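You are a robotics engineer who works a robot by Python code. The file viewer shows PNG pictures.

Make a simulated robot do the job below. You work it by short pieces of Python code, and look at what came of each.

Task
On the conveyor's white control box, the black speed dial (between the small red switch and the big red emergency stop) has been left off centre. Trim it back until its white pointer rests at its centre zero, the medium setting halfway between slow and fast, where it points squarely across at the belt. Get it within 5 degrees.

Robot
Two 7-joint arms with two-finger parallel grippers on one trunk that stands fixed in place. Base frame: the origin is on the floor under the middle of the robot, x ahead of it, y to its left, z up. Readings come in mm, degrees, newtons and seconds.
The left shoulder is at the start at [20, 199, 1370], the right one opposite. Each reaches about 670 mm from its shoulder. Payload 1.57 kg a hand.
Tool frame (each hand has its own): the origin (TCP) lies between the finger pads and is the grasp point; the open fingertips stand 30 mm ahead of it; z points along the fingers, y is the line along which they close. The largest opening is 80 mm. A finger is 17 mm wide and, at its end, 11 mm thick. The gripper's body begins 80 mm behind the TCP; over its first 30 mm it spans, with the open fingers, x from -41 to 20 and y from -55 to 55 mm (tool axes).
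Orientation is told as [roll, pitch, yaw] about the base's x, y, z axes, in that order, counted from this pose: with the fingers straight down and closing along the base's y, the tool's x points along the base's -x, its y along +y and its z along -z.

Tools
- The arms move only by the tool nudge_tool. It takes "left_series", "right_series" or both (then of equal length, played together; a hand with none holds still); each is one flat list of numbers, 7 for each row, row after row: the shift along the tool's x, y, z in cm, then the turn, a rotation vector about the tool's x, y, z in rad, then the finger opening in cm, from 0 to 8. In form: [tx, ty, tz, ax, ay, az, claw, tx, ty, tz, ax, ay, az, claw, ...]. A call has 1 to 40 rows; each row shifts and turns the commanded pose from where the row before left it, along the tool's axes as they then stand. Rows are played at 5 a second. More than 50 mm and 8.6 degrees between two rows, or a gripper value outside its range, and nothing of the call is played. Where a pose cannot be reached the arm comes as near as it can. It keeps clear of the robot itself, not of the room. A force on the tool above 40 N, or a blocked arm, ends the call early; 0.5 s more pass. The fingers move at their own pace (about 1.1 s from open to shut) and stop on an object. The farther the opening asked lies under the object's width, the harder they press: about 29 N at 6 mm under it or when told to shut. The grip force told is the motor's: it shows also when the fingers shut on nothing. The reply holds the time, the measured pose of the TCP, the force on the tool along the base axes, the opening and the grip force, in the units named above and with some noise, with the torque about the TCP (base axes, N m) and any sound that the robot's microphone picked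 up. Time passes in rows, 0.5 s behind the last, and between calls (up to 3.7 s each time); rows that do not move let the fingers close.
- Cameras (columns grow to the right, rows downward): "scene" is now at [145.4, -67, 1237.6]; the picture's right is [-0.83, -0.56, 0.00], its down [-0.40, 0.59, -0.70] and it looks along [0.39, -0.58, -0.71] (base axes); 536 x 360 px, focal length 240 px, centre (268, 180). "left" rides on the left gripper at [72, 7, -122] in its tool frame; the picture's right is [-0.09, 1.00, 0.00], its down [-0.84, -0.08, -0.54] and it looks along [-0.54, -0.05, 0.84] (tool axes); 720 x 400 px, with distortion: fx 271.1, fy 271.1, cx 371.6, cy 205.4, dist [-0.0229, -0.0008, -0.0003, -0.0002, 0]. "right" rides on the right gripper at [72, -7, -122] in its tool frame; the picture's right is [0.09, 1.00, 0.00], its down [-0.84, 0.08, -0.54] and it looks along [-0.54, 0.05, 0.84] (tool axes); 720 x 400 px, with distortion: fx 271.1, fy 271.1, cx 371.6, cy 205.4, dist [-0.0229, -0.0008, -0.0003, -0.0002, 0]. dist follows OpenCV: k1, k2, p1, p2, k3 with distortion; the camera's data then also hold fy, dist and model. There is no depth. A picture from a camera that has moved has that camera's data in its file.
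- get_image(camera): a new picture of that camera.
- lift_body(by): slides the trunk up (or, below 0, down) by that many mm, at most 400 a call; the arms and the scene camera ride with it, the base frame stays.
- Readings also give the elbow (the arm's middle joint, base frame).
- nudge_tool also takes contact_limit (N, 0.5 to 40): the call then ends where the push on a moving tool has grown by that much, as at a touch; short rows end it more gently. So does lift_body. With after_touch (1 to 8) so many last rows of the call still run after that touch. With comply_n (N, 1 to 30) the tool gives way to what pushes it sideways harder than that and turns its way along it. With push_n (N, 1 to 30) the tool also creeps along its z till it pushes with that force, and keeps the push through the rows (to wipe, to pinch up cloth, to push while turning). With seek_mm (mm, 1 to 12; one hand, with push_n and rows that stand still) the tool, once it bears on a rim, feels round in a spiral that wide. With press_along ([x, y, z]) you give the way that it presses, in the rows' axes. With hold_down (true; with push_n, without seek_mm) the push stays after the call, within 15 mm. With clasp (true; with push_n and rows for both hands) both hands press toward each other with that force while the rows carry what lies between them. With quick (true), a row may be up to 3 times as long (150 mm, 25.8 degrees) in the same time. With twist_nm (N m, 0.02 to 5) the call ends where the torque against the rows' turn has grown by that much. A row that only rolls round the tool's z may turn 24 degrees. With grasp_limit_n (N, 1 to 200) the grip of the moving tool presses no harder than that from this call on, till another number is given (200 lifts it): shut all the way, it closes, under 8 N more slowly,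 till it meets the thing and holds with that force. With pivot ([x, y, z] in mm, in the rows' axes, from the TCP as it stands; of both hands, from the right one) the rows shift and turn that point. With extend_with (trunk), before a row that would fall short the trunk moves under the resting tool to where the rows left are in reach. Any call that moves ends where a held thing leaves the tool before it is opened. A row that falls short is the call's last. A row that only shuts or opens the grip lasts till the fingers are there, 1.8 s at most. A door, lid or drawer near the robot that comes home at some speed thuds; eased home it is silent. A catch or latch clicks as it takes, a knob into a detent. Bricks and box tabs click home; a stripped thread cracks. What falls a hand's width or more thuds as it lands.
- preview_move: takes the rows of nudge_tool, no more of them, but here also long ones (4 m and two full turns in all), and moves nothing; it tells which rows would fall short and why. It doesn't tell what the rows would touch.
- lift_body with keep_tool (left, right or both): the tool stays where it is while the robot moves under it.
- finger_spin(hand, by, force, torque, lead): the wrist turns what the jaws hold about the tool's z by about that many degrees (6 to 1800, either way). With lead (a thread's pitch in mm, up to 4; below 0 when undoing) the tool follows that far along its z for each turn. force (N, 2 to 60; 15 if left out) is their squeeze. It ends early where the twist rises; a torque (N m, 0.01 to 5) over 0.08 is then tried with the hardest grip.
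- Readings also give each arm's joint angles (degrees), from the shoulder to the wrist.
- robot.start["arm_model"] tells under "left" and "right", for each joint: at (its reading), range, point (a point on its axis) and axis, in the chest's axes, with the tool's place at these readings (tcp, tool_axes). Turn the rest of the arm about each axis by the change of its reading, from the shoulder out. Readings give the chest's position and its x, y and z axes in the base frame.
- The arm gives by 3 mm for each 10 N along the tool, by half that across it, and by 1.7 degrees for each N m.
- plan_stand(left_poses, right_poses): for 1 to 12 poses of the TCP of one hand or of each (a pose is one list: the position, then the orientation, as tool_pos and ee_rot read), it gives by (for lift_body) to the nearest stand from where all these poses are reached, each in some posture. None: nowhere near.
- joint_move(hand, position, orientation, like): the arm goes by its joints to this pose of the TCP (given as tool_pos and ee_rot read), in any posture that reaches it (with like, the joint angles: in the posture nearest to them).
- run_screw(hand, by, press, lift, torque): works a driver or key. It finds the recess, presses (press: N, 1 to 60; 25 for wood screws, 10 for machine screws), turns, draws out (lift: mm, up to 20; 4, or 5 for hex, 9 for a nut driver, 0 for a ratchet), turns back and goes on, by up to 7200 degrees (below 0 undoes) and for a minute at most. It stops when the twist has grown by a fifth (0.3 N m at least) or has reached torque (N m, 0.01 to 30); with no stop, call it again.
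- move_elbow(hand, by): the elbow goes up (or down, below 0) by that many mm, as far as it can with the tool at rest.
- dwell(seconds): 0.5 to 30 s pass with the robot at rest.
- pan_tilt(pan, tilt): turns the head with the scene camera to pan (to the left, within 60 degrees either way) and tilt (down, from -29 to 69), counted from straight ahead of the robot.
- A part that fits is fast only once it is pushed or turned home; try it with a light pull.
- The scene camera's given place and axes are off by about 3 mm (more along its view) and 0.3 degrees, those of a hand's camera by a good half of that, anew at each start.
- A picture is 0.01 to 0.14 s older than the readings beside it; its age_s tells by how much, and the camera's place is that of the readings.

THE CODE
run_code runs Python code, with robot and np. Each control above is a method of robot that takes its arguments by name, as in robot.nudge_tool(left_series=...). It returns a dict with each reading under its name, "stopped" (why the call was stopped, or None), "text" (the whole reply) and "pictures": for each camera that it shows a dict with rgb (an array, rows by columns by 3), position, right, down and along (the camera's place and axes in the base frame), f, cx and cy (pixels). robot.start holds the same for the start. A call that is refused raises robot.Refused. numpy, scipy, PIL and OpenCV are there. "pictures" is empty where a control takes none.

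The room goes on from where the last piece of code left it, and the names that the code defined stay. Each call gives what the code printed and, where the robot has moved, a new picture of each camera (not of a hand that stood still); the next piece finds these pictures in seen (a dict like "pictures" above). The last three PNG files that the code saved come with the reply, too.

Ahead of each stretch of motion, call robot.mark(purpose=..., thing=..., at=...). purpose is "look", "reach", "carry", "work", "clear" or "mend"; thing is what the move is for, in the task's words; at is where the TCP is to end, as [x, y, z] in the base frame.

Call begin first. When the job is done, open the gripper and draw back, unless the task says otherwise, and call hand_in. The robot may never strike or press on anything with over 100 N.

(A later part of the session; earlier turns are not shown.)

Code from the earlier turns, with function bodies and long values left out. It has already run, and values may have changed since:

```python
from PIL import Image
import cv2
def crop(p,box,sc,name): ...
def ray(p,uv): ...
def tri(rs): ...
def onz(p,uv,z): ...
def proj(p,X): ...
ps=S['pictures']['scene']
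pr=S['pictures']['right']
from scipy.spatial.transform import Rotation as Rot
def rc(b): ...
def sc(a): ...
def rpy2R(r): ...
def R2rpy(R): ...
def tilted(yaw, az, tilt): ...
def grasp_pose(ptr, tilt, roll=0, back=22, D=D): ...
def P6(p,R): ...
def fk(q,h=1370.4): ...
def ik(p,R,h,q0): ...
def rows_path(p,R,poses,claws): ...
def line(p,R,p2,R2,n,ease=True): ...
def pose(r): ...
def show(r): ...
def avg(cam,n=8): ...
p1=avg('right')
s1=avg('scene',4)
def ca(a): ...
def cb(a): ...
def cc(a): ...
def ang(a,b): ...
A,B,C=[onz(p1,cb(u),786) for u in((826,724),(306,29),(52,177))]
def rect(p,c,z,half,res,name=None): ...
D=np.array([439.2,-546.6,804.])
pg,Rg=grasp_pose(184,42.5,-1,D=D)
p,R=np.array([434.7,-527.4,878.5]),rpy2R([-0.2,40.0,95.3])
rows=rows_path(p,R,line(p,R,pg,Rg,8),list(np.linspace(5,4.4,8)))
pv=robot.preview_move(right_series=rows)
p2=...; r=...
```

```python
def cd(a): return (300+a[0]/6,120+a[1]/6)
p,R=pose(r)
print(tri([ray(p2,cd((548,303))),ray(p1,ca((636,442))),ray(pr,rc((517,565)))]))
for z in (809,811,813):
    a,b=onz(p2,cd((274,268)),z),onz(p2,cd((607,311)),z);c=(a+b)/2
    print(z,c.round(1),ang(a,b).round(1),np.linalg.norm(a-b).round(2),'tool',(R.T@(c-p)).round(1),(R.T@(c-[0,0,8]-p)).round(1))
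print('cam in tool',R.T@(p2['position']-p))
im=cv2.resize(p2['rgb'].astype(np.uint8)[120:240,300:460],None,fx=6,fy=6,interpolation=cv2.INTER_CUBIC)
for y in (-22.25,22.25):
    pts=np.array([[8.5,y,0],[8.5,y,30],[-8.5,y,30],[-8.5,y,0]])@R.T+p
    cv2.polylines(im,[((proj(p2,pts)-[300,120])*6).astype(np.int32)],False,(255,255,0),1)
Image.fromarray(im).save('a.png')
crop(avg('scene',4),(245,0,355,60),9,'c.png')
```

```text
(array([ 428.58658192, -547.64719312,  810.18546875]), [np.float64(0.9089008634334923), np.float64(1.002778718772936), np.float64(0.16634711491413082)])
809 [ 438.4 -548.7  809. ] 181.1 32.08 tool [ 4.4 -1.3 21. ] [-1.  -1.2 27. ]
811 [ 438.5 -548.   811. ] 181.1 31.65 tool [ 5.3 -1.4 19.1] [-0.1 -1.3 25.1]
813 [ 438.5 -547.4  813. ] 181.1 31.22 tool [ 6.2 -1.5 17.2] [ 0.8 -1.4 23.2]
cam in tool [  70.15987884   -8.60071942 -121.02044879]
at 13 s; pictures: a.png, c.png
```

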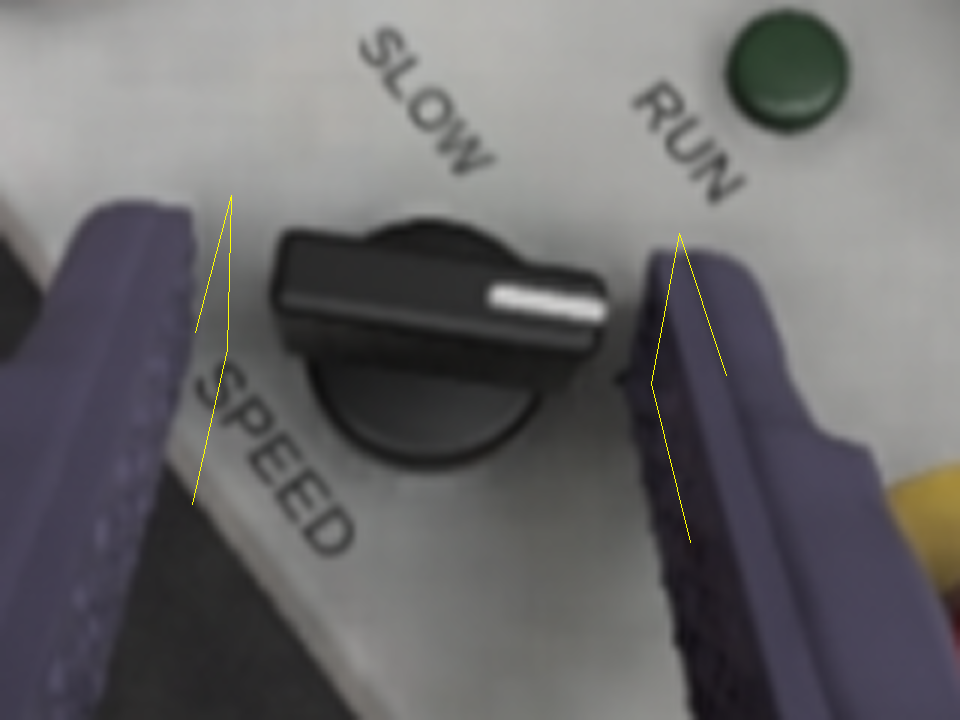

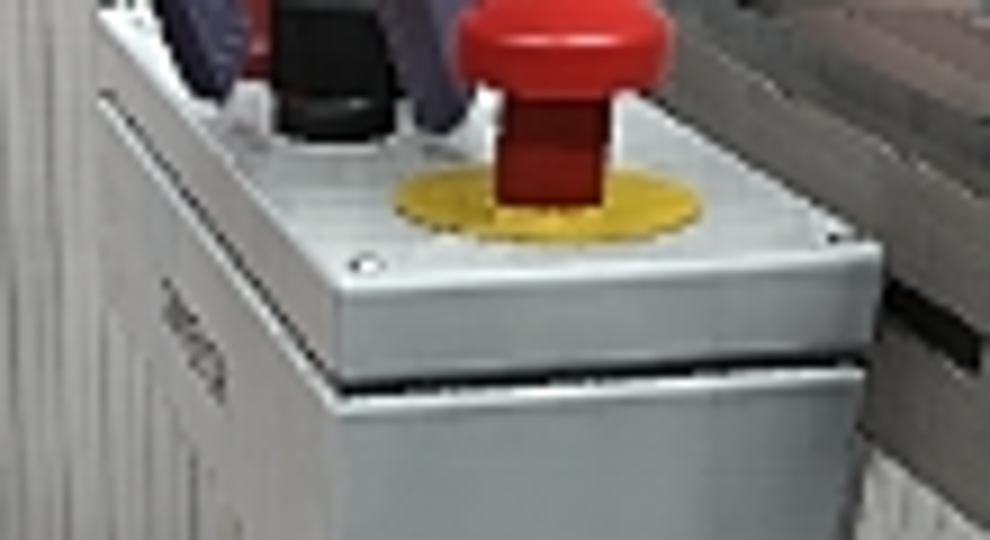

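```python
robot.mark(purpose='reach',thing='black speed dial',at=[float(v) for v in p+R@[0,1.8,1]])
r=robot.nudge_tool(right_series=[0,0.18,0.1,0,0,0,3.8, 0,0,0,0,0,0,2.5, 0,0,0,0,0,0,2.5, 0,0,0,0,0,0,2.5]);print(r['text'])
p3=avg('right');crop(p3,(300,120,460,240),6,'a.png');rect(p3,(438.5,-548),811,25,0.06,'b.png');
```

```text
time: 14.9
left_tool_pos: [397.0, 294.6, 735.3]
left_ee_rot: [0.0, 0.0, -0.1]
left_wrist_force: [0.9, 1.1, 0.2]
left_mean force: [0.09, -0.09, -0.15]
left_torque: [-0.01, -0.01, -0.03]
left_opening: 79.9
left_grasp_force: 0.2
left_joint angles: [59.1, 46.1, -58.1, 74.6, 67.6, -92.3, 22.2]
left_elbow: [182.5, 356.5, 947.3]
right_tool_pos: [435.8, -531.6, 819.4]
right_ee_rot: [-0.6, 42.6, 93.4]
right_wrist_force: [-2.0, -2.2, 0.0]
right_mean force: [-0.42, -1.09, 0.02]
right_torque: [-0.17, 0.21, -0.03]
right_opening: 31.9
right_grasp_force: 28.8
right_joint angles: [81.9, 44.1, -88.6, 39.6, 46.6, -78.8, -90.9]
right_elbow: [208.3, -347.4, 1002.1]
right joints allow a turn about the tool's z of: [270.0, -80.0]
trunk travel left (down, up): [-403.0, 837.0]
chest position: [-0.6, 0.1, 1028.0]
chest axes: [[1.0, 0.0, -0.0003], [0.0, 1.0, -0.0003], [0.0003, 0.0003, 1.0]]
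head pan, tilt: [-55.8, 45.3]
at 15 s; pictures: scene, right, a.png, b.png
```

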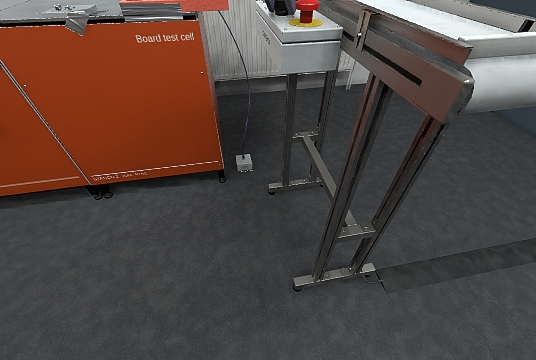

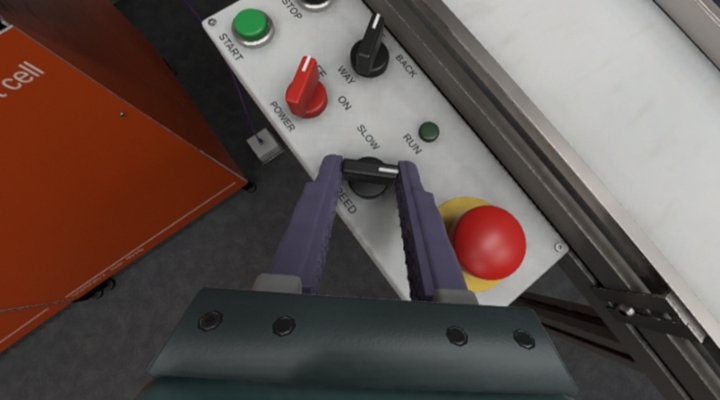

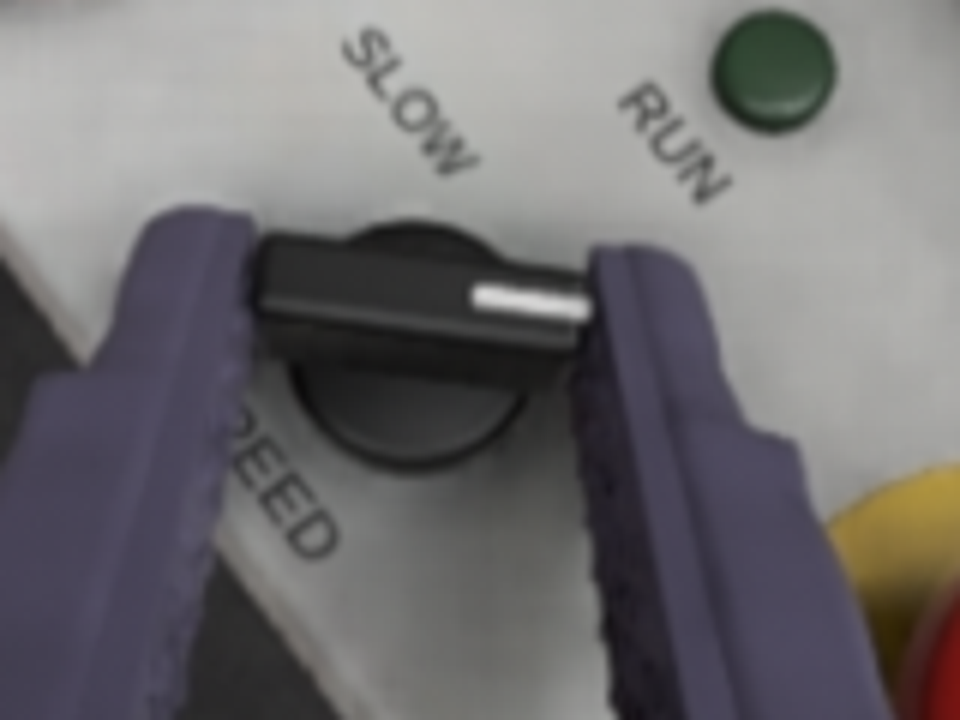

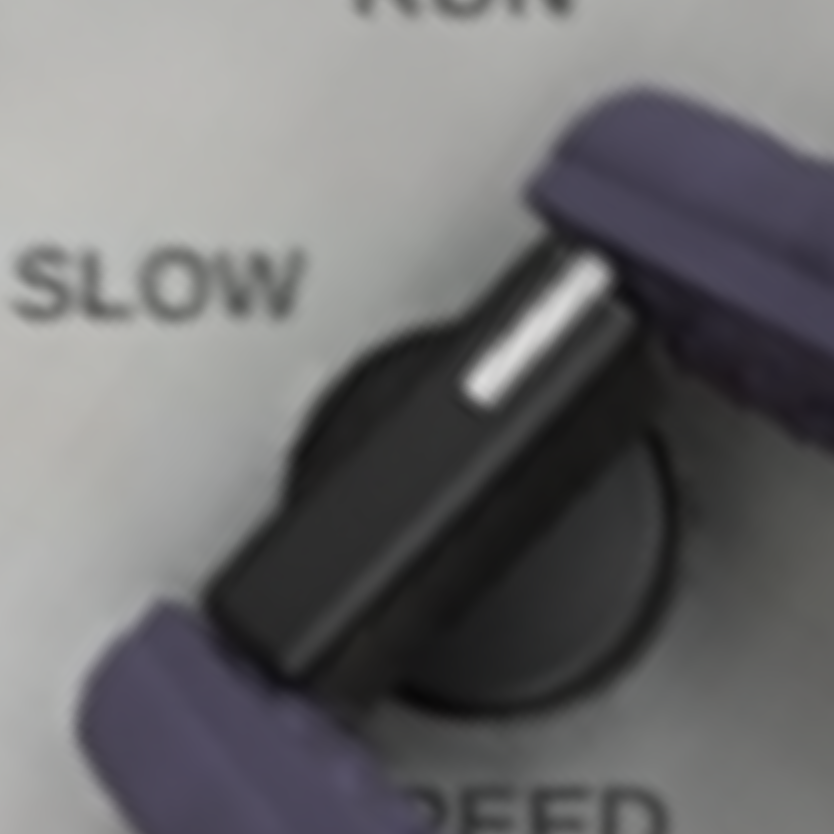

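```python
p,R=pose(r)
piv=p+R@[0.3,0,24.5]
def turn_rows(p,R,piv,deg,n,claw=2.5):
    ss=np.linspace(0,1,n+1)[1:];ss=0.5*ss+0.5*(1-np.cos(np.pi*ss))/2
    P=[]
    for s in ss:
        Q=Rot.from_euler('z',deg*s,degrees=True).as_matrix();P.append((piv+Q@(p-piv),Q@R))
    return rows_path(p,R,P,[claw]*n),P[-1]
rows,(pe,Re)=turn_rows(p,R,piv,43.5,14)
pv=robot.preview_move(right_series=rows);print(pv['text'],piv,pe,R2rpy(Re))
if 'every row' in pv['text']:
    robot.mark(purpose='work',thing='black speed dial',at=[float(v) for v in pe])
    r=robot.nudge_tool(right_series=rows,contact_limit=18);print(r['text'])
    p4=avg('right');crop(p4,(300,120,460,240),6,'a.png');rect(p4,(438,-548),811,25,0.06,'b.png');rect(p4,(435,-570),786,110,0.25,'c.png')
```

```text
every row is in reach [ 437.05265472 -548.35858869  801.56967299] [ 424.60815988 -537.06460857  819.4       ] [ -0.6  42.6 136.9]
time: 18.0
left_tool_pos: [397.4, 294.7, 734.9]
left_ee_rot: [0.0, 0.0, -0.1]
left_wrist_force: [0.7, 0.1, 0.3]
left_torque: [0.0, -0.02, -0.01]
left_opening: 79.9
left_grasp_force: 0.0
left_joint angles: [59.1, 46.1, -58.1, 74.5, 67.6, -92.3, 22.0]
left_elbow: [182.5, 356.5, 947.3]
right_tool_pos: [424.1, -536.9, 819.6]
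right_ee_rot: [-0.7, 42.9, 137.1]
right_wrist_force: [0.1, -1.8, 0.9]
right_torque: [-0.2, 0.2, -0.1]
right_opening: 31.9
right_grasp_force: 28.4
right_joint angles: [77.7, 76.6, -87.8, 79.5, 51.9, -52.9, -118.7]
right_elbow: [101.2, -424.8, 1012.2]
right joints allow a turn about the tool's z of: [300.0, -50.0]
trunk travel left (down, up): [-403.0, 837.0]
chest position: [-0.4, -0.1, 1028.0]
chest axes: [[1.0, 0.0, -0.0002], [0.0, 1.0, -0.0006], [0.0002, 0.0006, 1.0]]
head pan, tilt: [-55.8, 45.3]
at 18 s; pictures: scene, right, a.png, b.png, c.png
```

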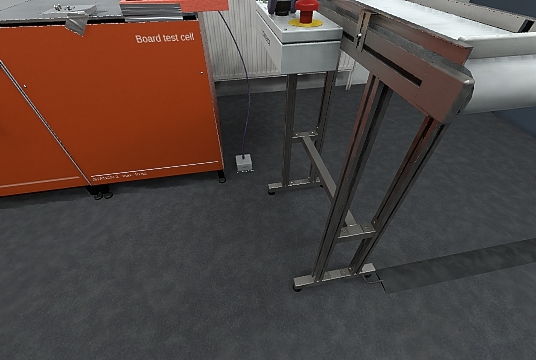

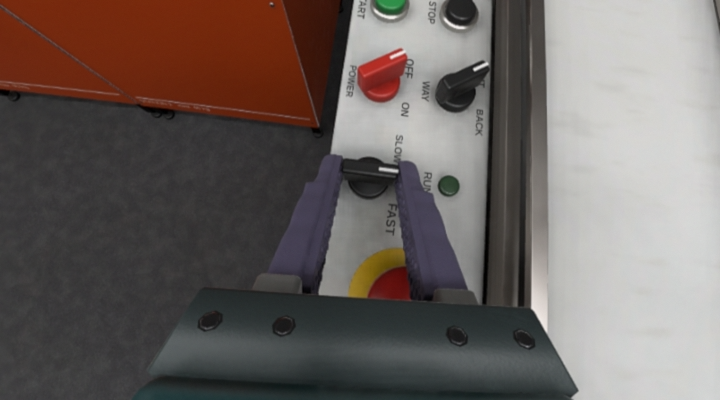

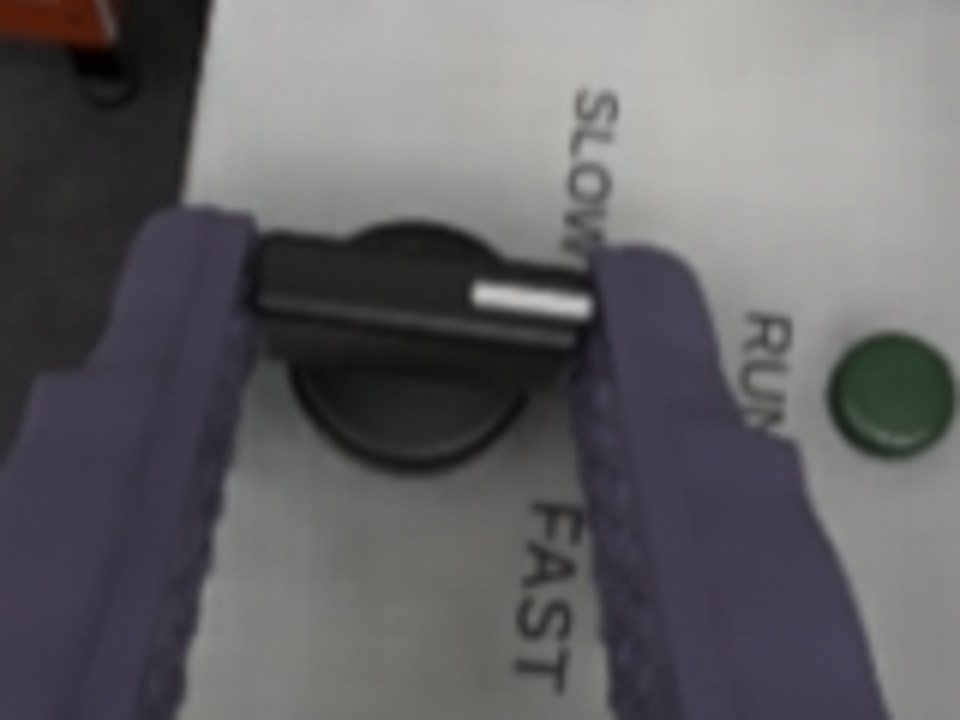

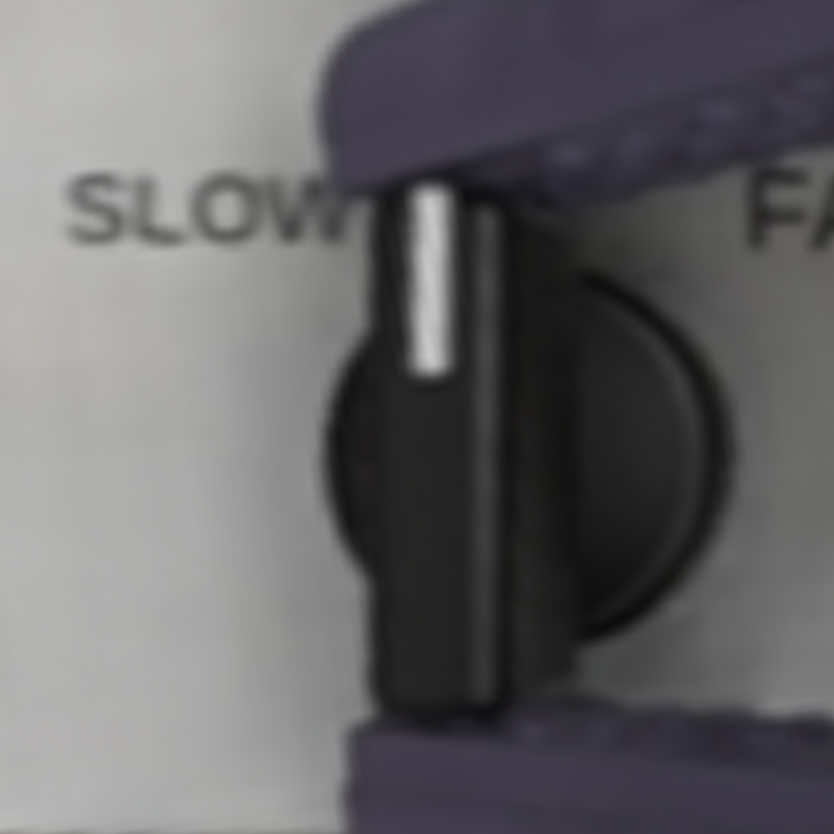

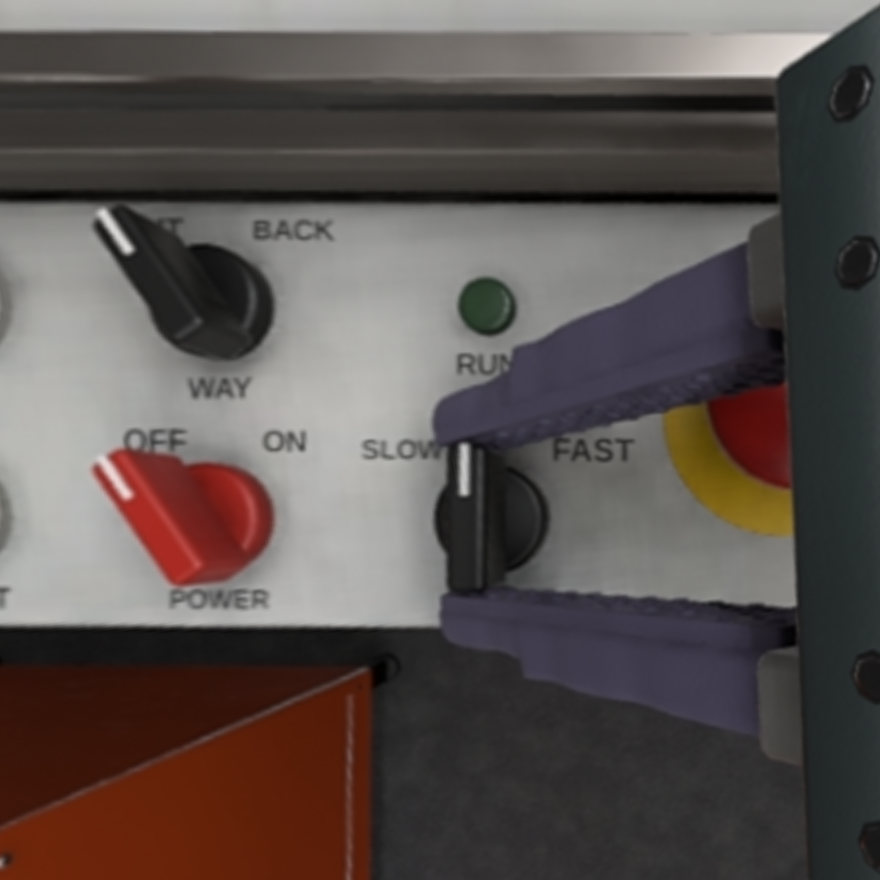

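```python
p,R=pose(r)
pc=p+[0,0,85]-R[:,2]*25
robot.mark(purpose='clear',thing='black speed dial',at=[float(v) for v in pc])
rows=[0,0,0,0,0,0,4.6]+[0,0,0,0,0,0,4.6]+rows_path(p,R,line(p,R,pc,R,8),[4.6,4.6,4.6,5.2,6,7,8,8])
pv=robot.preview_move(right_series=rows);print(pv['text'])
if 'every row' in pv['text']:
    r=robot.nudge_tool(right_series=rows);print(r['text'])
    p5=avg('right');im=rect(p5,(438,-548),811,25,0.06,'b.png');rect(p5,(435,-580),786,160,0.33,'c.png')
```

```text
every row is in reach
time: 21.6
left_tool_pos: [397.2, 295.7, 734.9]
left_ee_rot: [0.0, 0.0, -0.1]
left_wrist_force: [-0.4, -0.1, 0.3]
left_torque: [0.01, -0.02, 0.02]
left_opening: 79.9
left_grasp_force: 0.0
left_joint angles: [59.1, 46.1, -58.1, 74.5, 67.6, -92.3, 22.0]
left_elbow: [182.5, 356.5, 947.3]
right_tool_pos: [410.4, -525.7, 923.8]
right_ee_rot: [-1.5, 42.8, 136.6]
right_wrist_force: [0.9, -0.6, -0.2]
right_torque: [-0.01, 0.01, -0.02]
right_opening: 80.0
right_grasp_force: 0.0
right_joint angles: [89.6, 80.3, -77.8, 87.1, 57.5, -72.8, -128.8]
right_elbow: [87.1, -429.2, 1030.1]
right joints allow a turn about the tool's z of: [300.0, -40.0]
trunk travel left (down, up): [-403.0, 837.0]
chest position: [-0.3, 0.4, 1028.0]
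chest axes: [[1.0, 0.0, 0.0], [0.0, 1.0, 0.0], [0.0, 0.0, 1.0]]
head pan, tilt: [-55.8, 45.3]
at 22 s; pictures: scene, right, b.png, c.png
```

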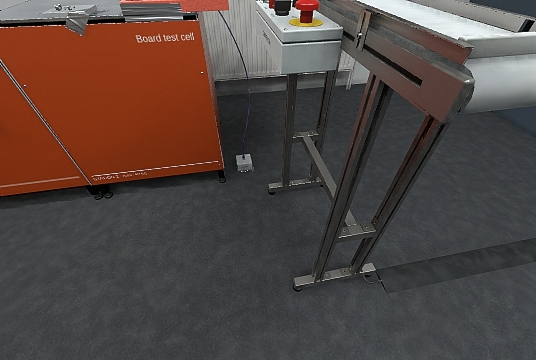

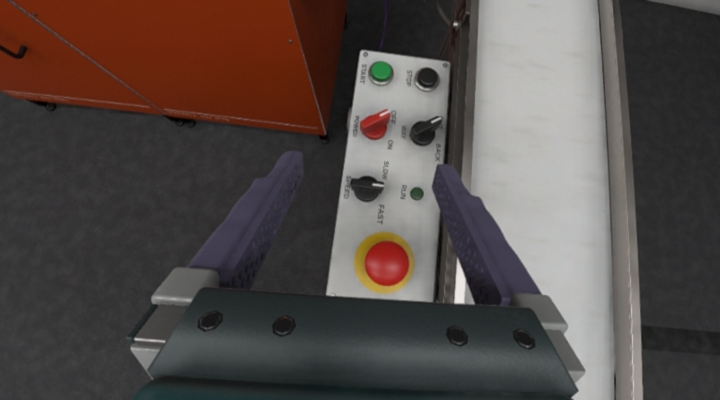

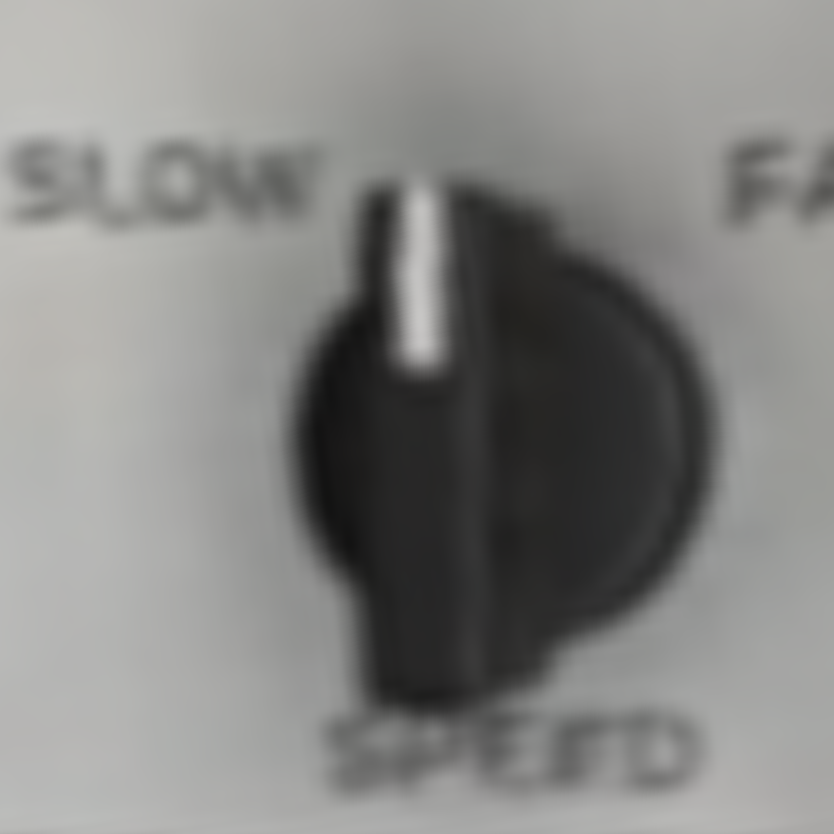

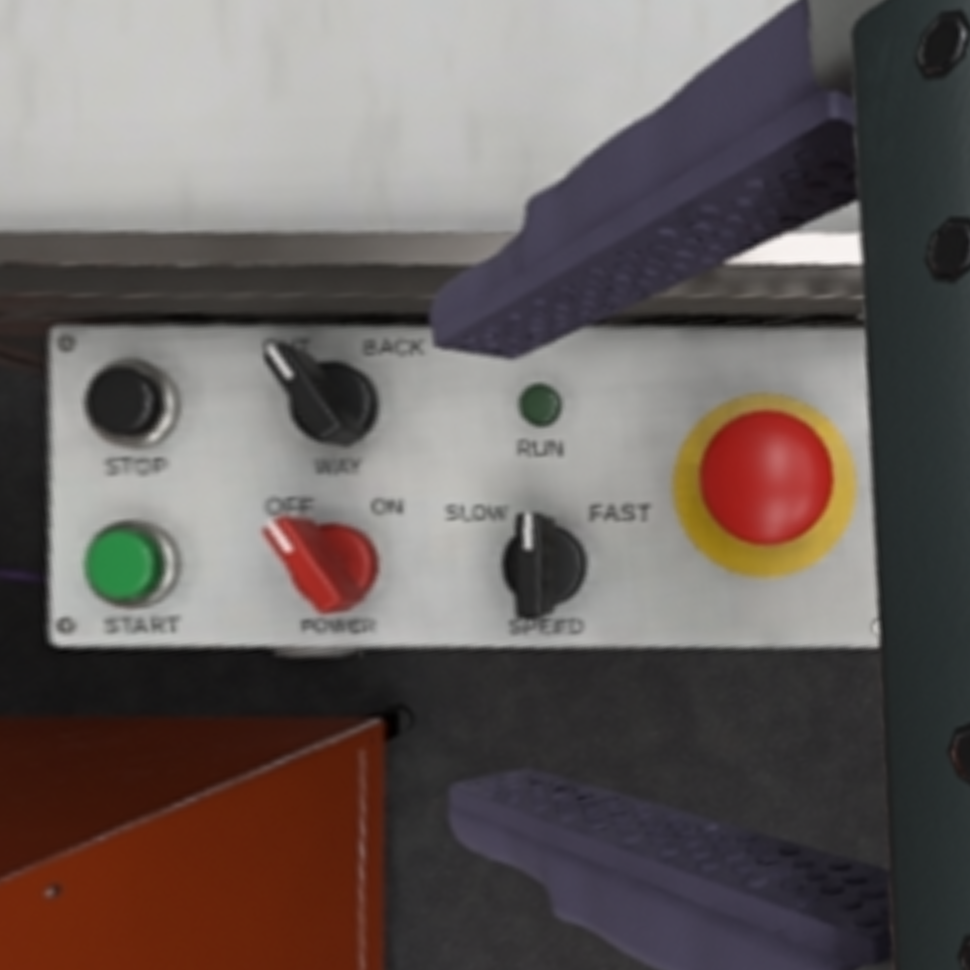

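Request:
hand_in()

```text
Handed in.
```

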